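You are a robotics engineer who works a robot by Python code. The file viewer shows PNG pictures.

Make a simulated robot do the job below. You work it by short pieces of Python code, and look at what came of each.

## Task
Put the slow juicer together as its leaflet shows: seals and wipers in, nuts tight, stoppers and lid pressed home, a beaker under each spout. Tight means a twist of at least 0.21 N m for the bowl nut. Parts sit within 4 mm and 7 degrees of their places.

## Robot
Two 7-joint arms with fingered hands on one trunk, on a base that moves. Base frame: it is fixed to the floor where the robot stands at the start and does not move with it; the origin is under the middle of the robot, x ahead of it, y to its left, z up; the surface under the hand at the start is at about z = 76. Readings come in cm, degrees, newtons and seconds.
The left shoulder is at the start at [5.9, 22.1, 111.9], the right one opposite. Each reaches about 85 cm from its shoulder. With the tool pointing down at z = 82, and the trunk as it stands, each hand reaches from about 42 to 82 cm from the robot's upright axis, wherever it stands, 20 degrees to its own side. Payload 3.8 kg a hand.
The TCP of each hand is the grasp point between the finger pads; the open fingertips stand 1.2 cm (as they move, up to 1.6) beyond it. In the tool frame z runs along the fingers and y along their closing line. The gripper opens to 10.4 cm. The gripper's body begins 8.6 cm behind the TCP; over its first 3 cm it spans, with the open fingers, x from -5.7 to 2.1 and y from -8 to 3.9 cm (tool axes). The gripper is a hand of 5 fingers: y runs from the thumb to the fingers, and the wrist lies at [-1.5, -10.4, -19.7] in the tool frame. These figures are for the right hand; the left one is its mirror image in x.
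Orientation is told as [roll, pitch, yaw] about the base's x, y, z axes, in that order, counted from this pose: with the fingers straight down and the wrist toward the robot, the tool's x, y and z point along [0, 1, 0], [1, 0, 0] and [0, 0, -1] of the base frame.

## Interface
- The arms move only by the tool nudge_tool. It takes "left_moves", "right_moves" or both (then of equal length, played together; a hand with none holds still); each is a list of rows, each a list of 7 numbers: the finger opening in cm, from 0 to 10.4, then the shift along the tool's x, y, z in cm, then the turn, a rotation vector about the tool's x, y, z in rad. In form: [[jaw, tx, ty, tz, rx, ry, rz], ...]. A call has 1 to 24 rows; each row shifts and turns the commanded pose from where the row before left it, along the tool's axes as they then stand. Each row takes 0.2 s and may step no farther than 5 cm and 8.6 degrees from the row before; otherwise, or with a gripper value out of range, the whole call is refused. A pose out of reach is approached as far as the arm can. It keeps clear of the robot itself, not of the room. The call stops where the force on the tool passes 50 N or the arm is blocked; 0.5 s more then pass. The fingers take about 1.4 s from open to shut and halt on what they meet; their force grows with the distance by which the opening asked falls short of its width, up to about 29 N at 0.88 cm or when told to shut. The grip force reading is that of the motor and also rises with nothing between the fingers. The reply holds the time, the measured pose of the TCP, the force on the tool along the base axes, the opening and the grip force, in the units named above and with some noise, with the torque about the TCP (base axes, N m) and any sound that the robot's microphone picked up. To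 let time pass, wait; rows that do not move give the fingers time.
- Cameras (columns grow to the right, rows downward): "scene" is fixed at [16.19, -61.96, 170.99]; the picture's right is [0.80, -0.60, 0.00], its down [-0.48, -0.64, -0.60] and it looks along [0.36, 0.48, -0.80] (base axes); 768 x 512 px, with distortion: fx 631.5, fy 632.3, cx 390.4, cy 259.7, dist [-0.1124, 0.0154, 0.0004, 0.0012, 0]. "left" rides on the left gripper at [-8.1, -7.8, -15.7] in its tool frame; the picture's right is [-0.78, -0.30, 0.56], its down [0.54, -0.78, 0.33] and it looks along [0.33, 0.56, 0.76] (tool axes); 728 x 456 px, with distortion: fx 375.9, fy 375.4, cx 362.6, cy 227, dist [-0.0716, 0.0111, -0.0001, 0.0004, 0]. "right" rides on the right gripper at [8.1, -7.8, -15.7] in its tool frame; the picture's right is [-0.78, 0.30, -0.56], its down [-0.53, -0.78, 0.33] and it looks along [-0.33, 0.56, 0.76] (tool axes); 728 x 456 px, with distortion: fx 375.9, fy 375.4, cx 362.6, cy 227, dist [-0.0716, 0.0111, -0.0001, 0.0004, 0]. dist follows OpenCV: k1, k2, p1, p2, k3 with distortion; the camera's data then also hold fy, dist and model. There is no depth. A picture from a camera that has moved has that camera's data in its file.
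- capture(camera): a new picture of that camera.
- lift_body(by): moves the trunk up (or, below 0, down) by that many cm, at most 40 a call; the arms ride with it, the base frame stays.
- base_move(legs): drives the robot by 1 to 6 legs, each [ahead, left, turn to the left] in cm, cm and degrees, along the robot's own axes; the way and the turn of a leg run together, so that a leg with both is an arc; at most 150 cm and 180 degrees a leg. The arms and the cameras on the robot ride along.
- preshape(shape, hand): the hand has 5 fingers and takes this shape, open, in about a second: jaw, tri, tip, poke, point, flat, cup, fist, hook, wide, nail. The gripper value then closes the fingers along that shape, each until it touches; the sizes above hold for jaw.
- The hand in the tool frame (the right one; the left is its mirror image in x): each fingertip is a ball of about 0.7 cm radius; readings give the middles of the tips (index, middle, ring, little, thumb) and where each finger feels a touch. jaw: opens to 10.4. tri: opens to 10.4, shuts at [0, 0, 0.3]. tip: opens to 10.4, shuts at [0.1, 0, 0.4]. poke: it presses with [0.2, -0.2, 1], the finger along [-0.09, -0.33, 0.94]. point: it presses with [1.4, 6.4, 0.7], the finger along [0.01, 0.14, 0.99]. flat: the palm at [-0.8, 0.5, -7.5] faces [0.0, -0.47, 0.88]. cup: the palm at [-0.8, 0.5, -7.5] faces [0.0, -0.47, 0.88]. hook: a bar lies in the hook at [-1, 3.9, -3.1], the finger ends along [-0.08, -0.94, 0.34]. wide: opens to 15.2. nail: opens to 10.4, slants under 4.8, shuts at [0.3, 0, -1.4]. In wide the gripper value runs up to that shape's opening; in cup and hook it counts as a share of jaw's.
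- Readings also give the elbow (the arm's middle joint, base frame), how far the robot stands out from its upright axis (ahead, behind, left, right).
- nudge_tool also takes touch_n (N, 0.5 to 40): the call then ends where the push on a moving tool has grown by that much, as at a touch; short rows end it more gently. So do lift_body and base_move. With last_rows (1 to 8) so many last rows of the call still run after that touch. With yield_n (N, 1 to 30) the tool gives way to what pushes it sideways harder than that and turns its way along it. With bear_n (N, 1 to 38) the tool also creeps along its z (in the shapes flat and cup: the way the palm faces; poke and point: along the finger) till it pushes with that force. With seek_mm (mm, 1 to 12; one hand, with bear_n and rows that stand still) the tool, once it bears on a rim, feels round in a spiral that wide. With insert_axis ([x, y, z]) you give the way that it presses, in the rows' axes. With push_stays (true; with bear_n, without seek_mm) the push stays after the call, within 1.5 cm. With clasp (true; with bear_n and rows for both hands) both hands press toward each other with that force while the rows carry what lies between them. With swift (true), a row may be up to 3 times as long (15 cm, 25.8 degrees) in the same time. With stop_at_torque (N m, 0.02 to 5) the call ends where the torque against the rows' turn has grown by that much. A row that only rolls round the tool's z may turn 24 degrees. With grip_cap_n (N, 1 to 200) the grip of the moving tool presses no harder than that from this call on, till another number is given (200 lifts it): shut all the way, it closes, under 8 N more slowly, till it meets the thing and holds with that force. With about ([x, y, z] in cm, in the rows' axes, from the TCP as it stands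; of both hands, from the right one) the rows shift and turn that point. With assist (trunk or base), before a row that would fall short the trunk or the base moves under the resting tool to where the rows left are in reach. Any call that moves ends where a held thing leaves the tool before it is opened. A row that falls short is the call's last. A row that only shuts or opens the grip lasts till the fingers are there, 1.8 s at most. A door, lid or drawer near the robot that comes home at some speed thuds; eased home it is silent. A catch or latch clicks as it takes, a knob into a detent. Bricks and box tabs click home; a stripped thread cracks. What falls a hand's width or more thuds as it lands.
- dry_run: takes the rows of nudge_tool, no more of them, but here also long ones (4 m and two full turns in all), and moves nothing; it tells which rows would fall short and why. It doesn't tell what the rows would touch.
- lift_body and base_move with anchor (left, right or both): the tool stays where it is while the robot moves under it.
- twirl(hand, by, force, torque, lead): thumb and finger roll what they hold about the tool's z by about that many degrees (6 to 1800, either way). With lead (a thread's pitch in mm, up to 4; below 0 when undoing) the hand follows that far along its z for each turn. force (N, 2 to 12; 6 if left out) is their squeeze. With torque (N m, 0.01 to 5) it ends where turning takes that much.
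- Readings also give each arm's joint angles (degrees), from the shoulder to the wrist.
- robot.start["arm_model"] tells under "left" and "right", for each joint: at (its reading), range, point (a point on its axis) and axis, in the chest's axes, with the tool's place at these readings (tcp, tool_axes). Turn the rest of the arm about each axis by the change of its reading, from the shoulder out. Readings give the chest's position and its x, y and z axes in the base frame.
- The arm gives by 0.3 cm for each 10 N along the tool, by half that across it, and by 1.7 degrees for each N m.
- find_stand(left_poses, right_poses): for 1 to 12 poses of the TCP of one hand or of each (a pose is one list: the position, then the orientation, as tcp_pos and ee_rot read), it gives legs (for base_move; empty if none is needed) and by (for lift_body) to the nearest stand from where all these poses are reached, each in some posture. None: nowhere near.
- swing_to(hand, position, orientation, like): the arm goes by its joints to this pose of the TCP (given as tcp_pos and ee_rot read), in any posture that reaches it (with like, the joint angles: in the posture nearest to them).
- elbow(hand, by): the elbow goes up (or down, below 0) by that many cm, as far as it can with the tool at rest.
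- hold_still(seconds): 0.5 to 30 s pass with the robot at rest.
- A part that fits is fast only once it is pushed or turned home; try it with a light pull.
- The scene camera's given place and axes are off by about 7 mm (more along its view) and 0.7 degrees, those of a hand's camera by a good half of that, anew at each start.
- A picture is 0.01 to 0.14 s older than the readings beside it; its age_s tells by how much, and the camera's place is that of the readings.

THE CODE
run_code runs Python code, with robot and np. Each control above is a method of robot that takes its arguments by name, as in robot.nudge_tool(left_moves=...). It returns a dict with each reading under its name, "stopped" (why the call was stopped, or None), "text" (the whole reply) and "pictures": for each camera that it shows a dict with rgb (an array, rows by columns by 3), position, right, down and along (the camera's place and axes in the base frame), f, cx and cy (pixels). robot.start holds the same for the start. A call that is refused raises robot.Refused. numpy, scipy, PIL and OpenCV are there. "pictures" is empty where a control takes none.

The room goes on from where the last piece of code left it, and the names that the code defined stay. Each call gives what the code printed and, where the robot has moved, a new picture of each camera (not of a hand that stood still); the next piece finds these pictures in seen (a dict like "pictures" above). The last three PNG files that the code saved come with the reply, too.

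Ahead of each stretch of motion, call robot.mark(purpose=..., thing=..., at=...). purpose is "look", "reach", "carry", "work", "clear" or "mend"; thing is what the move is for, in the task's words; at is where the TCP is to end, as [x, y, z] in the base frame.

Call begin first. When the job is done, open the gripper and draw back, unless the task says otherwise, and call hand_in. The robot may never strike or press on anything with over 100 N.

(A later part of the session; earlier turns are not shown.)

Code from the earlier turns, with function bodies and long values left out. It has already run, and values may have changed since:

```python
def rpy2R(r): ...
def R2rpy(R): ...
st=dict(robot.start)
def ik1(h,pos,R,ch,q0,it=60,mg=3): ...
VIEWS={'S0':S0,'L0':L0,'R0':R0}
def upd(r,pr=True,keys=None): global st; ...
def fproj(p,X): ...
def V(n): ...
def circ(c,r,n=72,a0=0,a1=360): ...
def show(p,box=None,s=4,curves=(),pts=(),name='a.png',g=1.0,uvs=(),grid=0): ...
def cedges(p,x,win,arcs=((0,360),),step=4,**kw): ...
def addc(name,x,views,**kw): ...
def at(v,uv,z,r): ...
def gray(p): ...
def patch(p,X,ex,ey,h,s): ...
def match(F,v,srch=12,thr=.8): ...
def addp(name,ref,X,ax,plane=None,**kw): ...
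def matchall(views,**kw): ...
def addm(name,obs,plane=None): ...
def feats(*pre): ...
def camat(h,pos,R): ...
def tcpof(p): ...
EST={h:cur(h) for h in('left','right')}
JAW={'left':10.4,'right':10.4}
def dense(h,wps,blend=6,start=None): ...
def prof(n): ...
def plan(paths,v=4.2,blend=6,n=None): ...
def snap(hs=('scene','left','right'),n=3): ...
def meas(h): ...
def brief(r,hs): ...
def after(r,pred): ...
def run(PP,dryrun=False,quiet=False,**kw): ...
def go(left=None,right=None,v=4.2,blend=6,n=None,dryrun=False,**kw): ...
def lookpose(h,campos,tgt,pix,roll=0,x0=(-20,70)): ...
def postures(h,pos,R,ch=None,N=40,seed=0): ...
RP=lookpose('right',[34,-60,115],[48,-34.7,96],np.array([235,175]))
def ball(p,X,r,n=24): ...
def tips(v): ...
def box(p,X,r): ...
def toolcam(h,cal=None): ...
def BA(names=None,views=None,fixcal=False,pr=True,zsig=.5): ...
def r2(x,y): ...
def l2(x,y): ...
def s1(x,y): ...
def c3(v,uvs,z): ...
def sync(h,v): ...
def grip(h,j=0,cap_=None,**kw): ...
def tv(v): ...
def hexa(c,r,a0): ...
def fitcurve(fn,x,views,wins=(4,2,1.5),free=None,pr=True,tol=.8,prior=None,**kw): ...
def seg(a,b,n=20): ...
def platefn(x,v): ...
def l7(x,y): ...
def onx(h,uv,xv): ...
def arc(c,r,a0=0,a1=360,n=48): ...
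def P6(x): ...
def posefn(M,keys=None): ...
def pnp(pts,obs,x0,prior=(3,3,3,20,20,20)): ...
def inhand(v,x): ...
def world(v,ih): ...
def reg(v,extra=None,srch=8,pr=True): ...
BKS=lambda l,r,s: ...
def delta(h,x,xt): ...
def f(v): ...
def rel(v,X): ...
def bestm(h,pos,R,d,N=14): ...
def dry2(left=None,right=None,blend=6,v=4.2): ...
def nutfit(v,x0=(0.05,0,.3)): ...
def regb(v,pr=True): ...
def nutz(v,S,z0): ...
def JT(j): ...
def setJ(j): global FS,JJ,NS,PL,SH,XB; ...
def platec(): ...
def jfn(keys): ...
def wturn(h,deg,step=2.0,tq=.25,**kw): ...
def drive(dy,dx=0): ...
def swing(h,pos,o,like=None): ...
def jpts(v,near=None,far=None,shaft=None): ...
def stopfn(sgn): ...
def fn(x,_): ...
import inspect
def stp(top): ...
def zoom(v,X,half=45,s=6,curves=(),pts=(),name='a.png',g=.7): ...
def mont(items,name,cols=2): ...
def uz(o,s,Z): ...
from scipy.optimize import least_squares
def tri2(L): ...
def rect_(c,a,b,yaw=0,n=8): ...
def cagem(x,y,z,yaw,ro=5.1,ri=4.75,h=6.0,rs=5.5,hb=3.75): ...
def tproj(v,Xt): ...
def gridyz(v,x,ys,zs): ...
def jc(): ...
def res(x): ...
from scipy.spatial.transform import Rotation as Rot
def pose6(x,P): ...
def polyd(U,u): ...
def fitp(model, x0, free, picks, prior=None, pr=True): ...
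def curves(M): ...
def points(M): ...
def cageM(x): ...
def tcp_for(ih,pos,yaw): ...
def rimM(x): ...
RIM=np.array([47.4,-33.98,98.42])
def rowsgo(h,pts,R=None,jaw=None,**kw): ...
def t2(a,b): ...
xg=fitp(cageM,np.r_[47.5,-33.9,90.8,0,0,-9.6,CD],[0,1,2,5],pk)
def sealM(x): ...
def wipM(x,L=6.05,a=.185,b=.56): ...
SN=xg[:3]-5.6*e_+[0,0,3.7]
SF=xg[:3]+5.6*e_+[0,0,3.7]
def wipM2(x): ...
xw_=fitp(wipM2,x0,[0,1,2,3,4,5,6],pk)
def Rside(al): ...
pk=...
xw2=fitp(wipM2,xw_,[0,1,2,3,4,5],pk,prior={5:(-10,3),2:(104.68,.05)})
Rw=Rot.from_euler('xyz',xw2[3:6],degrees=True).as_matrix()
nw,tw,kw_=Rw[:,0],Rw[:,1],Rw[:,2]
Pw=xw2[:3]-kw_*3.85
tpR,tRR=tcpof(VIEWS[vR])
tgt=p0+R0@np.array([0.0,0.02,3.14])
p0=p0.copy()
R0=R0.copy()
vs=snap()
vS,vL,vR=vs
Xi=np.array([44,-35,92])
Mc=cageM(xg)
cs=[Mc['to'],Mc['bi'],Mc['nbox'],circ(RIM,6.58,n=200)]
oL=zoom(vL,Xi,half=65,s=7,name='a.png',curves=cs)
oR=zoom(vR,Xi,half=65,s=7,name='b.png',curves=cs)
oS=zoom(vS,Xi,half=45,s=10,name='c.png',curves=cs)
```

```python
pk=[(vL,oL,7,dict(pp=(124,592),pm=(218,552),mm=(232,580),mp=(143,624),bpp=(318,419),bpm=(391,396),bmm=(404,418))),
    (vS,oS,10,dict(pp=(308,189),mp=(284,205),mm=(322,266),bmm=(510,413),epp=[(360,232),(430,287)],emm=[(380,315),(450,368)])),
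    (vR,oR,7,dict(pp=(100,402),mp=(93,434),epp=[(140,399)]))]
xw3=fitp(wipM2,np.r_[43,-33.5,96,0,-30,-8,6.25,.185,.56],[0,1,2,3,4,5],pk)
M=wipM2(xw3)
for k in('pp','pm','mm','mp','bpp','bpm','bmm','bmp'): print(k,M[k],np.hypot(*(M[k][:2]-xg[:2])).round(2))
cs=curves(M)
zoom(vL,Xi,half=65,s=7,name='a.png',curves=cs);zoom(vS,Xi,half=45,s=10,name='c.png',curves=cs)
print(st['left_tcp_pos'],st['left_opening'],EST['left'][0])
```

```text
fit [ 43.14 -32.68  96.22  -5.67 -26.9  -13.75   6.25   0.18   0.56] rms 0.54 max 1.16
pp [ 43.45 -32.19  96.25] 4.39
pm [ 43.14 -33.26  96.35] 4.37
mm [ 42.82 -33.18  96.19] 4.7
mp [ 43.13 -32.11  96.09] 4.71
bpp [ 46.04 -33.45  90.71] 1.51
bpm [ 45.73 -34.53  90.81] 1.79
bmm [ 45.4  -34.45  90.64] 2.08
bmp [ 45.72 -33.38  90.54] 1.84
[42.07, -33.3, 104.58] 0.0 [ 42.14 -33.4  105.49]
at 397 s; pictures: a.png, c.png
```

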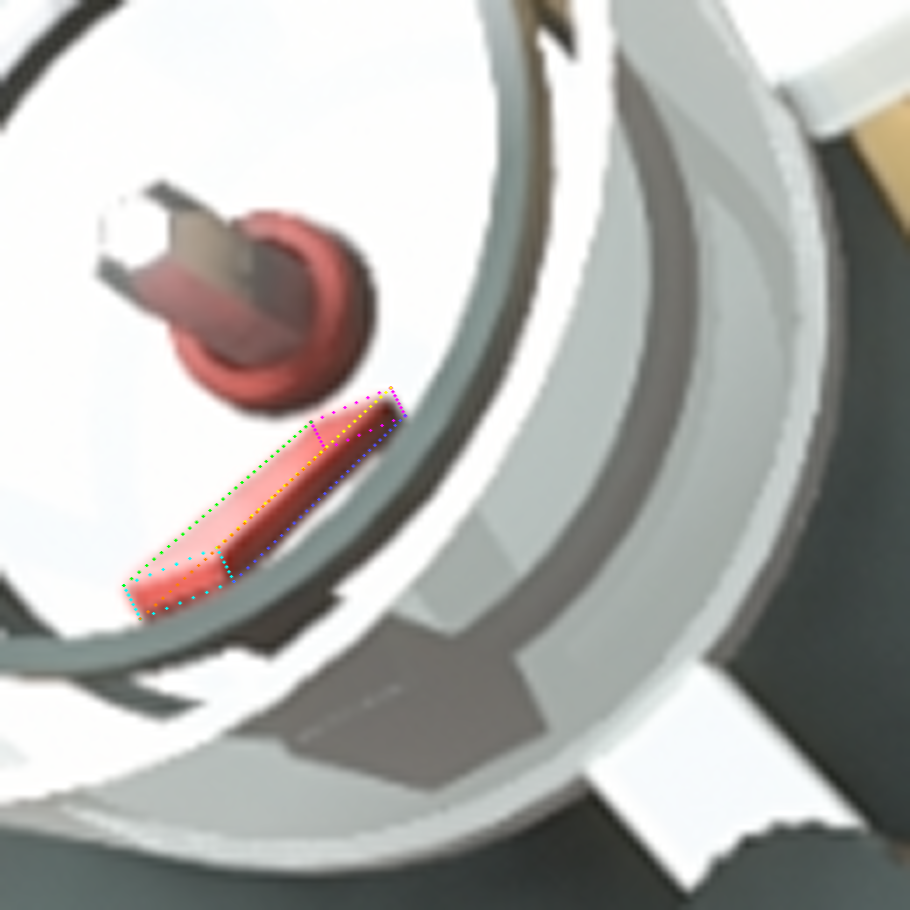

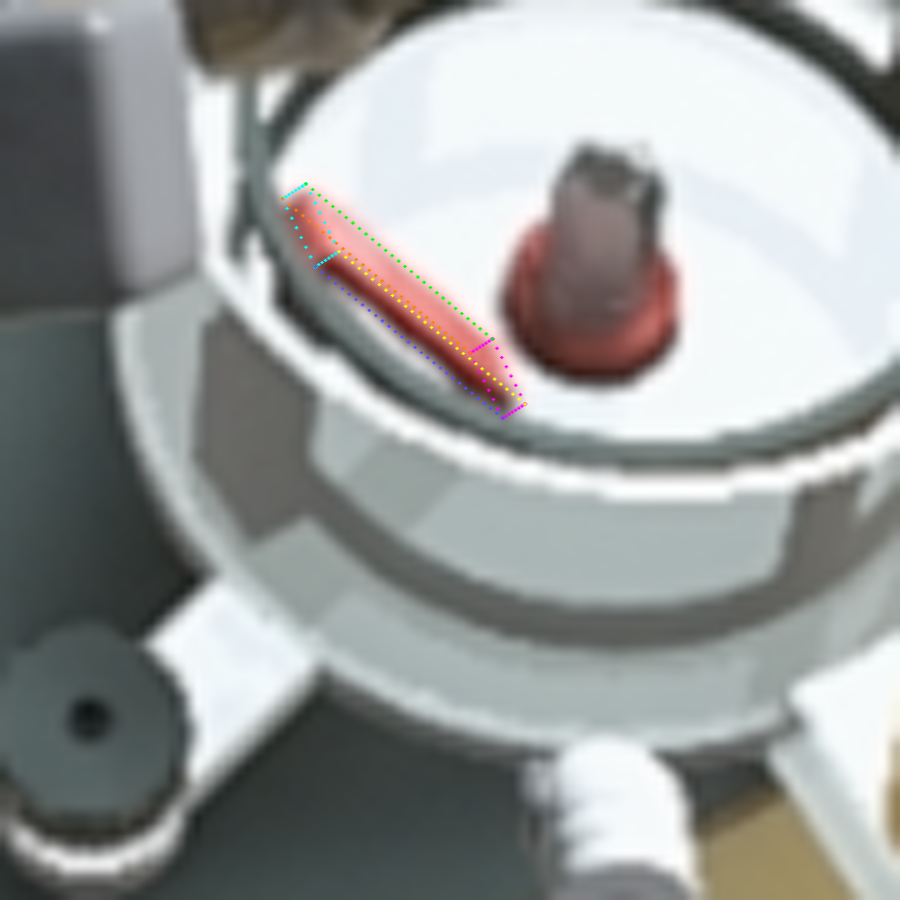

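```python
show(V('R69'),box=(0,20,330,300),s=3.2,name='a.png',g=.55)
show(V('L69'),box=(215,140,410,380),s=4,name='b.png',g=.55)
show(V('R70'),box=(0,190,290,360),s=3.6,name='c.png',g=.55)
```

```text
at 397 s; pictures: a.png, b.png, c.png
```

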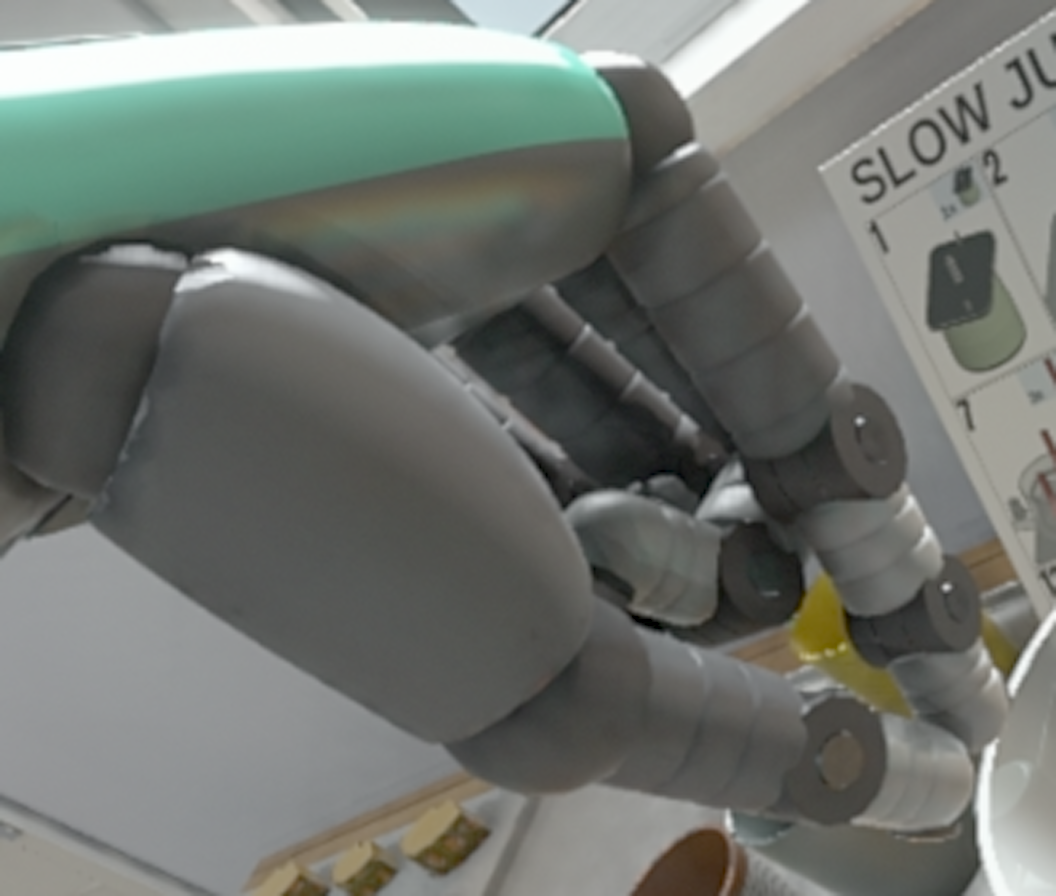

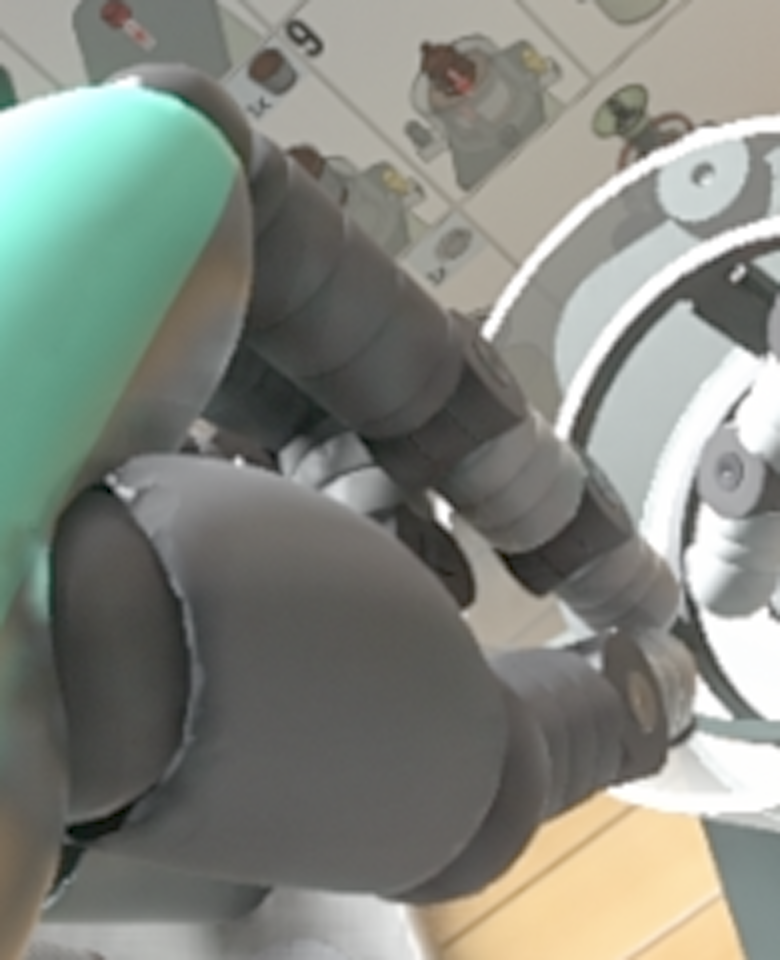

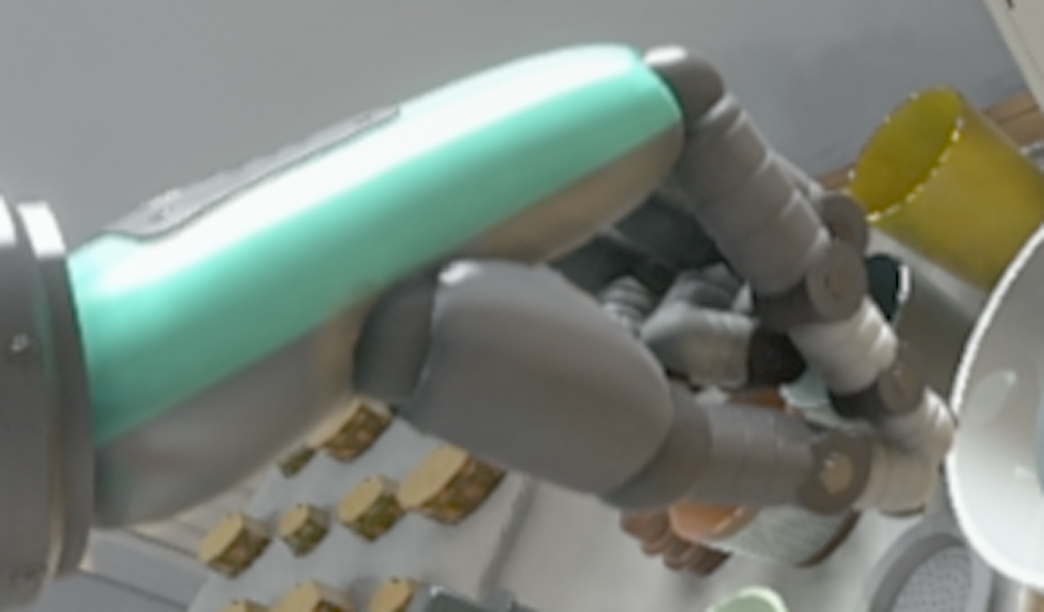

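```python
tp,tR=tcpof(VIEWS['L69'])
J={'iMCP':((625,135),(175,170)),'iPIP':((825,458),(447,400)),'iPIPcap':((872,440),(492,362)),'iDIP':((912,612),(566,525)),'iDIPcap':((955,600),(605,490)),'itip':((955,700),(622,590)),'tIPcap':((841,762),(642,700)),'ttip':((915,772),(625,690)),'tMCP':((550,700),(410,765)),'mDIPcap':((765,575),(445,560)),'tCMC':((120,370),(200,660))}
for k,(a,b) in J.items():
    L=[('R69',uz((0,20),3.2,a)),('L69',uz((215,140),4,b))]
    f=lambda X: np.concatenate([fproj(V(v),np.array([X]))[0]-np.array(u) for v,u in L])
    r=least_squares(f,tp+[0,0,3]); print(k,((r.x-tp)@tR).round(2),np.abs(r.fun).max().round(1))
print(VIEWS['L69']['st']['left_fingertips'],VIEWS['L69']['st']['left_opening']); print(st['left_fingertips'])
```

```text
iMCP [-0.92  2.98 -7.63] 2.4
iPIP [-0.58  1.88 -3.37] 0.3
iPIPcap [-1.21  2.11 -3.2 ] 0.2
iDIP [-0.32  1.05 -1.  ] 0.8
iDIPcap [-0.89  1.29 -0.8 ] 0.6
itip [-0.02  0.6   0.48] 0.2
tIPcap [-0.7  -1.68 -1.37] 0.0
ttip [ 0.49 -0.54  0.64] 1.2
tMCP [ 0.31 -2.56 -4.57] 2.9
mDIPcap [ 0.31  0.38 -2.94] 0.9
tCMC [-1.88 -3.31 -9.42] 2.3
[[-0.12, 0.47, 0.36], [0.95, -0.29, -4.72], [2.44, -0.7, -5.55], [3.62, -0.83, -6.22], [0.18, -0.82, 0.33]] 0.0
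[[-0.32, 0.15, 0.43], [0.92, -0.31, -5.61], [2.52, -0.61, -6.26], [3.69, -0.6, -6.89], [0.11, -0.48, 0.29]]
at 397 s; pictures: none, as the robot has not moved
```

```python
show(V('L67'),box=(415,305,455,340),s=12,name='t1.png',g=.8)
show(V('L69'),box=(410,280,460,325),s=10,name='t2.png',g=1.0)
show(V('L48'),box=(392,62,432,100),s=12,name='t3.png',g=.8)
show(V('R67'),box=(155,95,190,130),s=13,name='t4.png',g=.8)
show(V('R68'),box=(295,150,355,215),s=7,name='t5.png',g=.6)
show(V('R69'),box=(310,150,370,215),s=7,name='t6.png',g=.6)
mont(['t1.png','t2.png','t3.png','t4.png','t5.png','t6.png'],'a.png',3)
import os
for i in range(1,7): os.remove('t%d.png'%i)
```

```text
at 397 s; pictures: a.png
```

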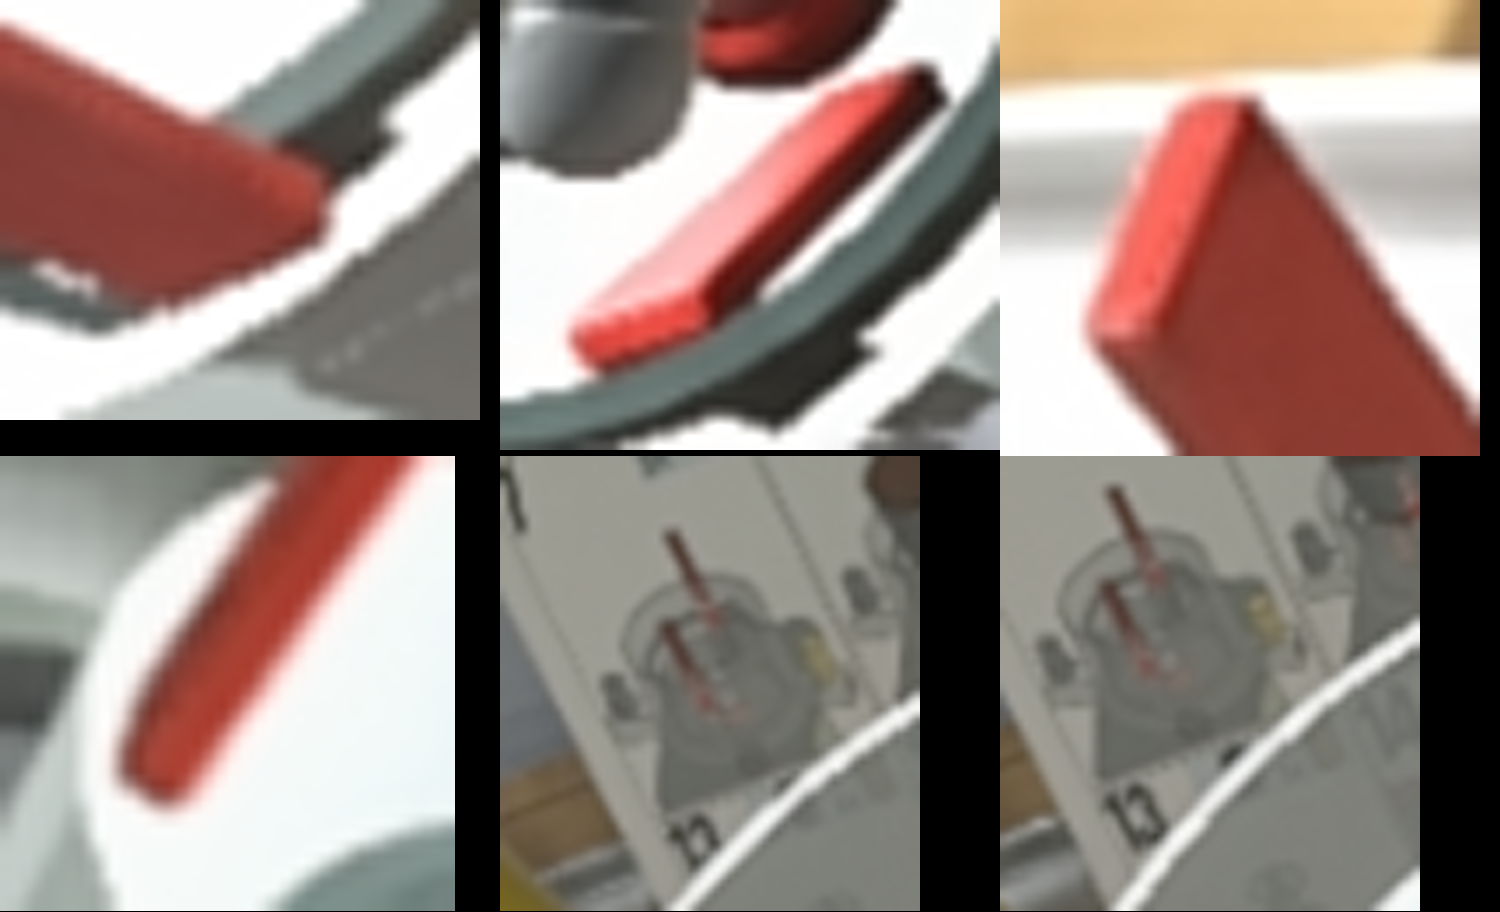

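```python
def handcaps(w,h='right'):
    a=w/2; m=1 if h=='right' else -1
    it=np.array([0.05,.7+a,.4]); iD=np.array([.3,1.2+.85*a,-1.0]); iP=np.array([.6,2.0+.55*a,-3.4]); iM=np.array([.9,3.0,-7.6])
    tt=np.array([0,-.75-a,.3]); tI=np.array([-.1,-1.6-.85*a,-1.35]); tM=np.array([-.3,-2.6-.55*a,-4.6]); tC=np.array([1.2,-3.3-.1*a,-9.4])
    C=[(it,iD,.72),(iD,iP,.82),(iP,iM,.92),(tt,tI,.78),(tI,tM,.9),(tM*.8+tC*.2,tC,1.8),(tM,tM,1.15)]
    for x,z,y in((-1.0,0,0),(-2.7,-.75,-.3),(-4.0,-1.45,-.6)):
        tip=np.array([x*.92,-.33+y,-4.7+z]); D=np.array([x,.6+y,-3.1+z]); P=np.array([x*1.1,3.0+y,-3.7+z]); Mm=np.array([x*1.15,2.8+y,-8.2+z*.5])
        C+=[(tip,D,.8),(D,P,.85),(P,Mm,.92)]
    C+=[(np.array([-4.6,2.4,-9.5]),np.array([1.2,2.7,-9.5]),1.3),(np.array([-4.4,-6.5,-14]),np.array([-4.6,2.4,-9.5]),1.4)]
    S=[]
    for k,(p,q,r) in enumerate(C):
        for t in np.linspace(0,1,7): S.append(np.r_[(p+(q-p)*t)*[m,1,1],r,k])
    return np.array(S)
def boxd(a,b,a0,a1,b0,b1):
    da=np.maximum(a0-a,a-a1); db=np.maximum(b0-b,b-b1); return np.hypot(np.maximum(da,0),np.maximum(db,0))+np.minimum(np.maximum(da,db),0)
def envd(P):
    r=np.hypot(P[:,0]-xg[0],P[:,1]-xg[1]); z=P[:,2]; rb=np.hypot(P[:,0]-RIM[0],P[:,1]-RIM[1])
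    D={'ring':boxd(r,z,4.83,5.2,95.85,96.6),'bowl':boxd(rb,z,6.27,6.6,90,98.45),'shaft':boxd(rb,z,-1,.72,90,94.5),'floor':z-90.7}
    L=(P-xg[:3])@Rot.from_euler('z',xg[5],degrees=True).as_matrix()
    D['post']=np.minimum(np.hypot(np.maximum(boxd(np.abs(L[:,0]),np.abs(L[:,1]),4.83,5.2,-1,.55),0),np.maximum(z-96.6,0)),np.hypot(np.maximum(boxd(np.abs(L[:,1]),np.abs(L[:,0]),4.83,5.2,-1,.55),0),np.maximum(z-96.6,0)))
    return D
def clr(p,R,w,h='right',pr=False):
    S=handcaps(w,h); P=p+S[:,:3]@R.T; D=envd(P)
    out={k:(round(float((d-S[:,3]).min()),2),int(S[np.argmin(d-S[:,3]),4])) for k,d in D.items()}
    return out
Rw=Rot.from_euler('xyz',xw3[3:6],degrees=True).as_matrix(); nw,tw,kw_=Rw[:,0],Rw[:,1],Rw[:,2]; print(Rw)
def egrasp(s,rel_,sg=1):
    a=np.radians(rel_); z=-(kw_*np.cos(a)+nw*np.sin(a)); y=sg*tw; R=np.c_[np.cross(y,z),y,z]
    return xw3[:3]-kw_*s-R@np.array([0,-.05,.36]),R
for s in (1.3,1.6,2.0,2.5):
    for rl in (40,47,55,62):
        p,R=egrasp(s,rl); print(s,rl,clr(p,R,2.0),min(v[0] for v in clr(p,R,1.0).values()))
```

```text
[[ 0.87  0.28 -0.41]
 [-0.21  0.96  0.2 ]
 [ 0.45 -0.09  0.89]]
1.3 40 {'ring': (-0.48, 1), 'bowl': (0.75, 2), 'shaft': (2.81, 3), 'floor': (3.46, 0), 'post': (0.13, 3)} -0.29
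1.3 47 {'ring': (-0.32, 1), 'bowl': (1.1, 2), 'shaft': (2.71, 11), 'floor': (3.47, 0), 'post': (0.14, 3)} -0.12
1.3 55 {'ring': (-0.15, 1), 'bowl': (1.06, 15), 'shaft': (2.13, 11), 'floor': (3.48, 0), 'post': (0.15, 3)} 0.03
1.3 62 {'ring': (-0.01, 1), 'bowl': (0.24, 15), 'shaft': (1.59, 11), 'floor': (3.49, 0), 'post': (0.15, 3)} 0.03
1.6 40 {'ring': (-0.36, 1), 'bowl': (0.86, 2), 'shaft': (2.65, 3), 'floor': (3.2, 0), 'post': (0.27, 3)} -0.16
1.6 47 {'ring': (-0.19, 1), 'bowl': (1.21, 2), 'shaft': (2.44, 11), 'floor': (3.21, 0), 'post': (0.27, 3)} 0.01
1.6 55 {'ring': (-0.02, 1), 'bowl': (0.87, 15), 'shaft': (1.86, 11), 'floor': (3.21, 0), 'post': (0.28, 3)} 0.16
1.6 62 {'ring': (-0.17, 15), 'bowl': (-0.02, 15), 'shaft': (1.33, 11), 'floor': (3.22, 0), 'post': (0.28, 3)} -0.17
2.0 40 {'ring': (-0.22, 1), 'bowl': (1.02, 2), 'shaft': (2.42, 8), 'floor': (2.84, 0), 'post': (0.44, 3)} -0.02
2.0 47 {'ring': (-0.01, 1), 'bowl': (1.36, 2), 'shaft': (2.08, 8), 'floor': (2.85, 0), 'post': (0.45, 3)} 0.2
2.0 55 {'ring': (0.12, 15), 'bowl': (0.57, 15), 'shaft': (1.51, 11), 'floor': (2.86, 0), 'post': (0.46, 3)} 0.12
2.0 62 {'ring': (-0.45, 15), 'bowl': (-0.35, 15), 'shaft': (1.01, 11), 'floor': (2.87, 0), 'post': (0.46, 3)} -0.45
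2.5 40 {'ring': (-0.07, 1), 'bowl': (1.2, 2), 'shaft': (1.93, 8), 'floor': (2.4, 0), 'post': (0.67, 3)} 0.13
2.5 47 {'ring': (0.2, 1), 'bowl': (1.14, 15), 'shaft': (1.59, 8), 'floor': (2.41, 0), 'post': (0.67, 3)} 0.41
2.5 55 {'ring': (-0.17, 15), 'bowl': (0.24, 15), 'shaft': (1.1, 11), 'floor': (2.42, 0), 'post': (0.68, 3)} -0.17
2.5 62 {'ring': (-0.76, 15), 'bowl': (-0.64, 17), 'shaft': (0.65, 11), 'floor': (2.42, 0), 'post': (0.45, 15)} -0.76
at 397 s; pictures: none, as the robot has not moved
```

```python
pG,RG=egrasp(2.1,50); print(pG,R2rpy(RG),clr(pG,RG,1.9))
IHw=(RG.T@(xw3[:3]-pG),RG.T@Rw)   # wiper top centre and axes in the tool frame
def wip_tcp(ih,foot,yaw,lean=0):
    Ro=Rot.from_euler('z',yaw,degrees=True).as_matrix()@Rot.from_euler('y',lean,degrees=True).as_matrix()
    top=np.array(foot)+Ro[:,2]*6.25; R=Ro@ih[1].T; return top-R@ih[0],R
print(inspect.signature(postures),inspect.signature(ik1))
for nm,foot,yaw in(('near',SN,xg[5]),('far',SF,xg[5]+180)):
    for dz in(4.5,0,-1.3):
        p,R=wip_tcp(IHw,foot+[0,0,dz],yaw,3.5); print(nm,dz,p,R2rpy(R),clr(p,R,1.0))
pN,RN=wip_tcp(IHw,SN+[0,0,-1.3],xg[5],3.5)
W=[(pG+[3,-6,12],RG,1.9),(pG-RG[:,2]*6,RG,1.9),(pG,RG,1.9),(pG+[1,0,10],RG,1.9),(pN+[0,0,7],RN,1.9),(pN,RN,1.9)]
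dry2(right=W[:1],blend=2)
print(postures('right',pG,RG))
print(postures('right',pN,RN))
pF,RF=wip_tcp(IHw,SF+[0,0,-1.3],xg[5]+180,3.5)
print(postures('right',pF,RF))
```

```text
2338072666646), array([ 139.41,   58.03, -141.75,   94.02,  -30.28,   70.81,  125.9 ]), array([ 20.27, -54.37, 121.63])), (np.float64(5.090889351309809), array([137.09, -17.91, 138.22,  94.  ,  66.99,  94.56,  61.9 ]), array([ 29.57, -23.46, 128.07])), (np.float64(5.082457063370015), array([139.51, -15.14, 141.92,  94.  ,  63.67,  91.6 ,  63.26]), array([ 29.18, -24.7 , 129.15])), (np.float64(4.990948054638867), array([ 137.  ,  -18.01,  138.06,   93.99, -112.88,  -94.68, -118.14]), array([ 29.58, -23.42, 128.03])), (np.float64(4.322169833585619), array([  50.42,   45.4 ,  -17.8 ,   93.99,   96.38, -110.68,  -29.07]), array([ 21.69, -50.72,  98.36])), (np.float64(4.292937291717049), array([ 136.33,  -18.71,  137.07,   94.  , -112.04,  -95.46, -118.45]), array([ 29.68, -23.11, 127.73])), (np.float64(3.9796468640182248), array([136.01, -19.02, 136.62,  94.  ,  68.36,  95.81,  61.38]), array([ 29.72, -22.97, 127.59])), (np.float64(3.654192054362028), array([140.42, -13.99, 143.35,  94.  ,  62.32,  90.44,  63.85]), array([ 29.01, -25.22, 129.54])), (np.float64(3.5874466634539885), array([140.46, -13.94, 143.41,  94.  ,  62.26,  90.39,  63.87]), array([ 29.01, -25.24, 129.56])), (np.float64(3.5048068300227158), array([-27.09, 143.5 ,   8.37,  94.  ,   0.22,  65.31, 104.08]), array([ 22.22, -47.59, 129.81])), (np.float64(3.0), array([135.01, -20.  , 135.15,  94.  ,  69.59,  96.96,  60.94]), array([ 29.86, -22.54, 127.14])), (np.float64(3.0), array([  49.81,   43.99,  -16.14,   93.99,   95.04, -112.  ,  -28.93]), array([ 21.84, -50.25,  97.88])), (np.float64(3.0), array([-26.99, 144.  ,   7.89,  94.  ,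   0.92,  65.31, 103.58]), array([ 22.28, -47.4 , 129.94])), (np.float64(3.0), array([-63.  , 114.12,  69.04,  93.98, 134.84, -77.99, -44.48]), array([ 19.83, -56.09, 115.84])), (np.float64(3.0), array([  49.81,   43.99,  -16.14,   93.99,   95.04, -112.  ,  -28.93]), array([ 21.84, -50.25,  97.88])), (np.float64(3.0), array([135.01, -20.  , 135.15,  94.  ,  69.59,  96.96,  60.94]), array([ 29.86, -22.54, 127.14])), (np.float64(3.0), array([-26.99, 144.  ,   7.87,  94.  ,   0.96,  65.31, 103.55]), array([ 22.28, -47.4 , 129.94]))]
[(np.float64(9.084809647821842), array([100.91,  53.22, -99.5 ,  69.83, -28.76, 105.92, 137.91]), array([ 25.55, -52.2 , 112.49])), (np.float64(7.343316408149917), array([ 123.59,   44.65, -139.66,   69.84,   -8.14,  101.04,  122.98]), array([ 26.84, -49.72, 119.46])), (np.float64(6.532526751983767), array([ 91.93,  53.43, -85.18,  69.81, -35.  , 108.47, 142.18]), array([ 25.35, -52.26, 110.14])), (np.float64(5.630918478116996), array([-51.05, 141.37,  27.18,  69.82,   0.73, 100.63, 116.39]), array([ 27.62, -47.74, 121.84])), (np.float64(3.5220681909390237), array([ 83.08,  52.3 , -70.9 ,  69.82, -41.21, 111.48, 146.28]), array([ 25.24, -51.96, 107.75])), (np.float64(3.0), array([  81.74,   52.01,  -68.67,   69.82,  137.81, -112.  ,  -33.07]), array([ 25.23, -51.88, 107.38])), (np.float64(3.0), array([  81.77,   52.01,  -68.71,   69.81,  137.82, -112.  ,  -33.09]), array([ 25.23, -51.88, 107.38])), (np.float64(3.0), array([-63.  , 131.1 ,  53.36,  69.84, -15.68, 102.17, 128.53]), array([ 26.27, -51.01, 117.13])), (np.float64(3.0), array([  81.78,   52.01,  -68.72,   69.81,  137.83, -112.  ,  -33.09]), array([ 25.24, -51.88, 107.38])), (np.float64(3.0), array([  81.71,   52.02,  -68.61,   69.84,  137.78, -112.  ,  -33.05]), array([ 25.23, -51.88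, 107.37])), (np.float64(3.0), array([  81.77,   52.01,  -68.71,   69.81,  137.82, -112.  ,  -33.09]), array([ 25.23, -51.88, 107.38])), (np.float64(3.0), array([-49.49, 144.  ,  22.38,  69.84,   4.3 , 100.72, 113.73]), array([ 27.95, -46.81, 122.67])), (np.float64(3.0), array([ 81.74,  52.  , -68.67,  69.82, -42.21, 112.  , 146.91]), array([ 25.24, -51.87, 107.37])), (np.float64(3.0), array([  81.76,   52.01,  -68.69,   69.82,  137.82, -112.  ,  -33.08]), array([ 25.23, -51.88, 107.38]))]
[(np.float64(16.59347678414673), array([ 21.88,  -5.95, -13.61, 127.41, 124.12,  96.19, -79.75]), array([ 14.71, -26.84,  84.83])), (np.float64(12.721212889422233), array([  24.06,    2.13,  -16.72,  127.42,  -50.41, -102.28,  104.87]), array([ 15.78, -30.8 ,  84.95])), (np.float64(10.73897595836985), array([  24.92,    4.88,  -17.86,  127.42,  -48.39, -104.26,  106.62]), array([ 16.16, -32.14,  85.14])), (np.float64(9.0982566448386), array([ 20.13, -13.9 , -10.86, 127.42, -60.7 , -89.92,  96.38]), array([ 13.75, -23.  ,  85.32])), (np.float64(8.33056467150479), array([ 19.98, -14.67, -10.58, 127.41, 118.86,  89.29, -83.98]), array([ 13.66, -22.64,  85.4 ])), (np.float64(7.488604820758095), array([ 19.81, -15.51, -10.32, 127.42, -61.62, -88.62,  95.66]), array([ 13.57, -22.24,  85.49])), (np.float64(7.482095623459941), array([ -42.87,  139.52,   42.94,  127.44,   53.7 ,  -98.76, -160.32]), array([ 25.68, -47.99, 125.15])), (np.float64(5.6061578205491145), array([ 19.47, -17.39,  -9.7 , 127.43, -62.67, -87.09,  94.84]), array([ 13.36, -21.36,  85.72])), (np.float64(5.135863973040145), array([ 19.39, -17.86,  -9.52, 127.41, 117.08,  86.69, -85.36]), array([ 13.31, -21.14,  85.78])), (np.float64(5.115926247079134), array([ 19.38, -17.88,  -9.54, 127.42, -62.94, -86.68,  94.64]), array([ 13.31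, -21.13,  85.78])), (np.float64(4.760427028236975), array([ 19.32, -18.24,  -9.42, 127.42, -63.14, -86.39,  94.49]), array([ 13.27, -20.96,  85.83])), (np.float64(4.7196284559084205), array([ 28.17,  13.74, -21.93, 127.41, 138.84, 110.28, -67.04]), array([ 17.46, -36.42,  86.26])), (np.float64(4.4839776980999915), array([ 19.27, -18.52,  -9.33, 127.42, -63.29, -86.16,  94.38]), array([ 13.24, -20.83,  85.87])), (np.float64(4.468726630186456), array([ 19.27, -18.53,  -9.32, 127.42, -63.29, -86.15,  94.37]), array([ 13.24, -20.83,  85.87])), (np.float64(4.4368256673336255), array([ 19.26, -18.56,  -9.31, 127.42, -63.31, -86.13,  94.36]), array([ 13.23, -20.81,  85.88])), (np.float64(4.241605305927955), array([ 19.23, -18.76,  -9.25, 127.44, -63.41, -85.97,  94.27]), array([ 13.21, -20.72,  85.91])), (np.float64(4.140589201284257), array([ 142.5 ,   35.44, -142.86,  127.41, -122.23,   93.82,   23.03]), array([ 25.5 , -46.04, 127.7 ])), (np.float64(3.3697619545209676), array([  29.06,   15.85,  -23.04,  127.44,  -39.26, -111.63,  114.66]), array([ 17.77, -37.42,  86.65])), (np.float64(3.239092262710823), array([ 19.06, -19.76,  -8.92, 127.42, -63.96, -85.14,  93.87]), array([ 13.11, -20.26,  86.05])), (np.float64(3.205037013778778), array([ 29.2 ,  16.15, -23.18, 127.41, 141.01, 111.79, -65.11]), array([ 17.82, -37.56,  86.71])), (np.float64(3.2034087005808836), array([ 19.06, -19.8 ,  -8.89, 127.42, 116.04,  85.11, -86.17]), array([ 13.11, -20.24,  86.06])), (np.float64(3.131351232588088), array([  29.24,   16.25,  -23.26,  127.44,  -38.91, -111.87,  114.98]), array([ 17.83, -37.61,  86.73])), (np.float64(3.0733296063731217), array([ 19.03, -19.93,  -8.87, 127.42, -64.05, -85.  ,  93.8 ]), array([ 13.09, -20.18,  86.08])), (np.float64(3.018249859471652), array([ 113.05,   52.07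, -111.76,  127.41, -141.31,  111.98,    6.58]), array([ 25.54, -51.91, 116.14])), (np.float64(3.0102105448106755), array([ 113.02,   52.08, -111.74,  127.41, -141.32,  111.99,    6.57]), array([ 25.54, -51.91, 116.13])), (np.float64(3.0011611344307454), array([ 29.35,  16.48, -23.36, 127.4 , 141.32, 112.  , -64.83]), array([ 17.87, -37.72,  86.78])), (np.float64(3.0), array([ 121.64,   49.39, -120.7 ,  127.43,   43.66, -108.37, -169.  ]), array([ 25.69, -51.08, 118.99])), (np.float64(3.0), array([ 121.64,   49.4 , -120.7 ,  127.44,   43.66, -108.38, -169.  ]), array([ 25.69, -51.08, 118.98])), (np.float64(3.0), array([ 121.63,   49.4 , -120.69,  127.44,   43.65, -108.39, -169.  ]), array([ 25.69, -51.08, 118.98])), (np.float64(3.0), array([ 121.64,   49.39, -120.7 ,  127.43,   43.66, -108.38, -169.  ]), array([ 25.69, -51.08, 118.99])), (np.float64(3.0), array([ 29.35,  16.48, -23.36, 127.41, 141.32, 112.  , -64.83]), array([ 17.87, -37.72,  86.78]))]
at 399 s; pictures: scene
```

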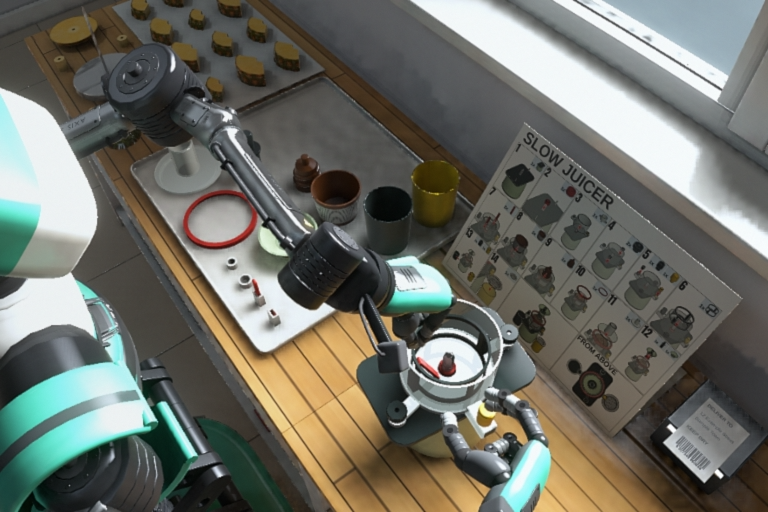

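```python
r=robot.hold_still(seconds=0.5) if False else None
EST['left']=(np.array(st['left_tcp_pos'],float),rpy2R(st['left_ee_rot']))
print(EST['left'][0],R2rpy(EST['left'][1]))
WL=[([45,-26,107],-25,2.6),([54,-16,106.5],-58,2.6)]
WR=[([45.5,-41,108],[30,10,45],3),(pG-RG[:,2]*9,RG,2.0),(pG-RG[:,2]*2.6,RG,2.0)]
print(R2rpy(RG))
dry2(left=WL,blend=4)
dry2(right=WR[:1],blend=3)
for t in (2.6,4,6,9): print(clr(pG-RG[:,2]*t,RG,2.0))
```

```text
[ 42.07 -33.3  104.58] [-0.1  0.2 -8. ]
[22.99  5.06 73.68]
9 ['every row is in reach']
12 ['every row is in reach']
{'ring': (0.91, 0), 'bowl': (1.22, 15), 'shaft': (2.47, 0), 'floor': (5.15, 0), 'post': (1.45, 3)}
{'ring': (1.62, 0), 'bowl': (1.99, 15), 'shaft': (3.22, 0), 'floor': (6.43, 0), 'post': (2.38, 0)}
{'ring': (3.15, 0), 'bowl': (3.31, 0), 'shaft': (4.74, 0), 'floor': (8.27, 0), 'post': (3.29, 0)}
{'ring': (5.61, 0), 'bowl': (4.87, 0), 'shaft': (7.38, 0), 'floor': (11.02, 0), 'post': (5.61, 0)}
at 401 s; pictures: scene
```

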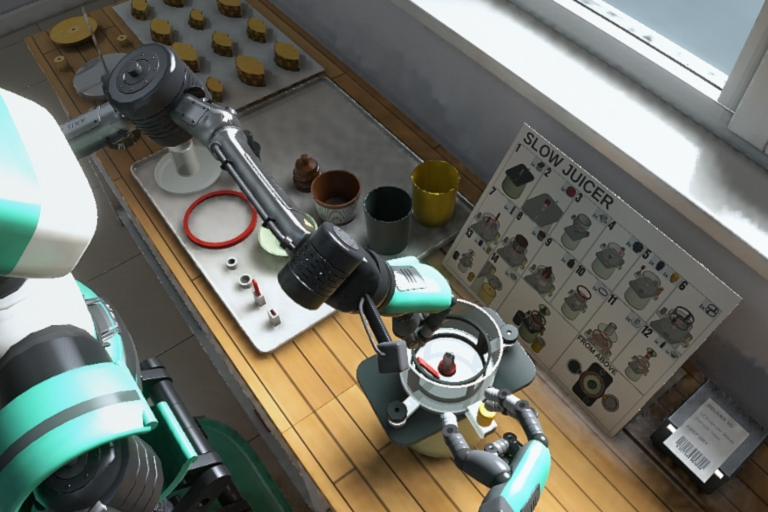

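```python
robot.mark(purpose='mend',thing='wiper',at=[float(x) for x in pG])
go(left=WL,blend=4)
EST['left']=(np.array(st['left_tcp_pos'],float),rpy2R(st['left_ee_rot']))
r=robot.preshape(shape='tip',hand='right'); upd(r,False); JAW['right']=10.4
dry2(right=WR+[(pG,RG,2.0)],blend=3)
```

```text
left tcp [53.96, -15.77, 105.6] [-0.1, 0.0, -58.1] F [0.7, 0.8, 0.3] T [-0.03, -0.01, 0.01] open 2.44 grip 0.0 q [108.0, 20.7, -79.8, 84.1, 92.3, -67.1, 7.3] est [ 54.04 -15.84 105.64] [ -0.09  -0.06 -58.04]
  > left joints allow a turn about the tool's z of: [70.0, -130.0]
  > stops so far: 1
18 ['every row is in reach']
at 404 s; pictures: scene, right, left
```

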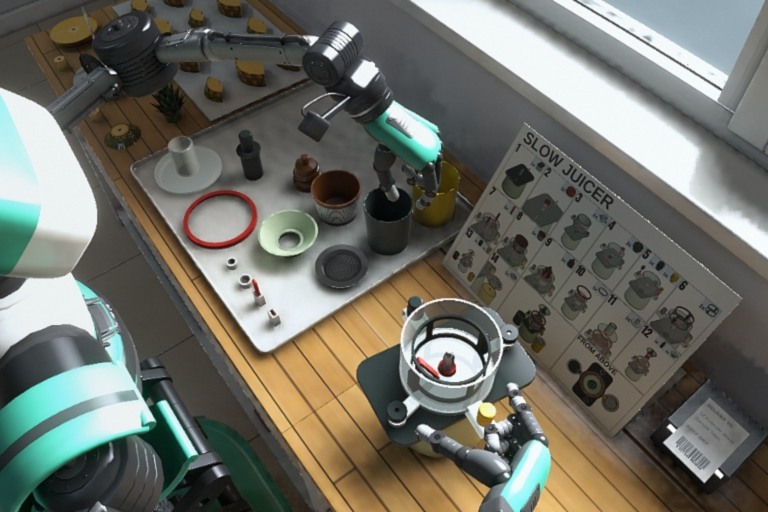

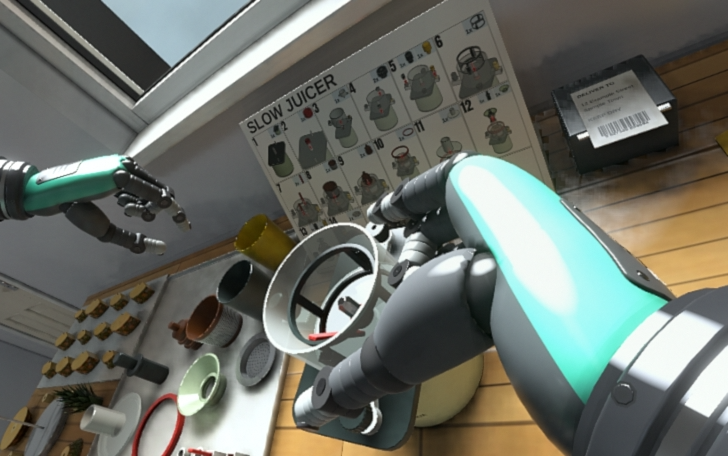

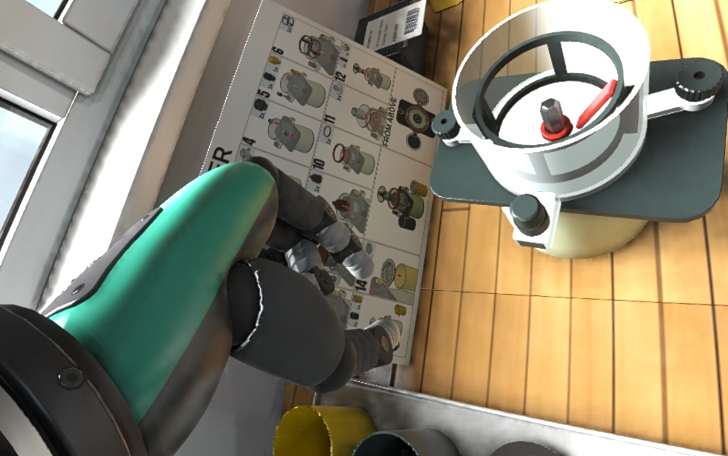

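```python
v0=snap(('left','right','scene')); 
go(right=WR,blend=3,v=3.5)
vs=snap(); reg(vs[1]); reg(vs[2]); vS,vL,vR=vs
tpR,tRR=tcpof(VIEWS[vR]); print(tpR,EST['right'][0],st['right_fingertips'])
tipsW=tpR+np.array(st['right_fingertips'])[[0,4]]@tRR.T
Xi=xw3[:3]-kw_*2.5
cs=curves(wipM2(xw3))
oR=zoom(vR,Xi,half=65,s=7,name='a.png',g=.9,curves=cs+[ball(V(vR),t,.7) for t in tipsW]); oL=zoom(vL,Xi,half=50,s=9,name='b.png',g=.9,curves=cs+[ball(V(vL),t,.7) for t in tipsW]); print(oR,oL)
```

```text
views ['L71', 'R71', 'S71']
right tcp [45.21, -33.14, 97.33] [23.4, 4.8, 73.7] F [0.3, 0.3, 0.2] T [-0.02, -0.03, -0.02] open 2.19 grip 0.1 q [102.3, 65.2, -87.2, 90.8, 129.0, -86.8, -38.6] est [ 45.21 -33.15  97.16] [23.13  4.96 73.69]
  > right joints allow a turn about the tool's z of: [170.0, -50.0]
  > stops so far: 1
views ['S72', 'L72', 'R72']
L72 n 39 med 0.13 [ 0.02 -0.03  0.03 -0.07 -0.03 -0.02]
R72 n 7 med 0.14 [ 0.01  0.02  0.07  0.01 -0.02  0.07]
[ 45.26 -33.11  97.28] [ 45.21 -33.15  97.16] [[0.18, 1.71, 0.42], [-0.94, -0.41, -4.65], [-2.59, -0.74, -5.56], [-3.68, -0.78, -6.15], [0.03, -1.74, 0.29]]
(262, 241) (546, 54)
at 409 s; pictures: scene, right, a.png, b.png
```

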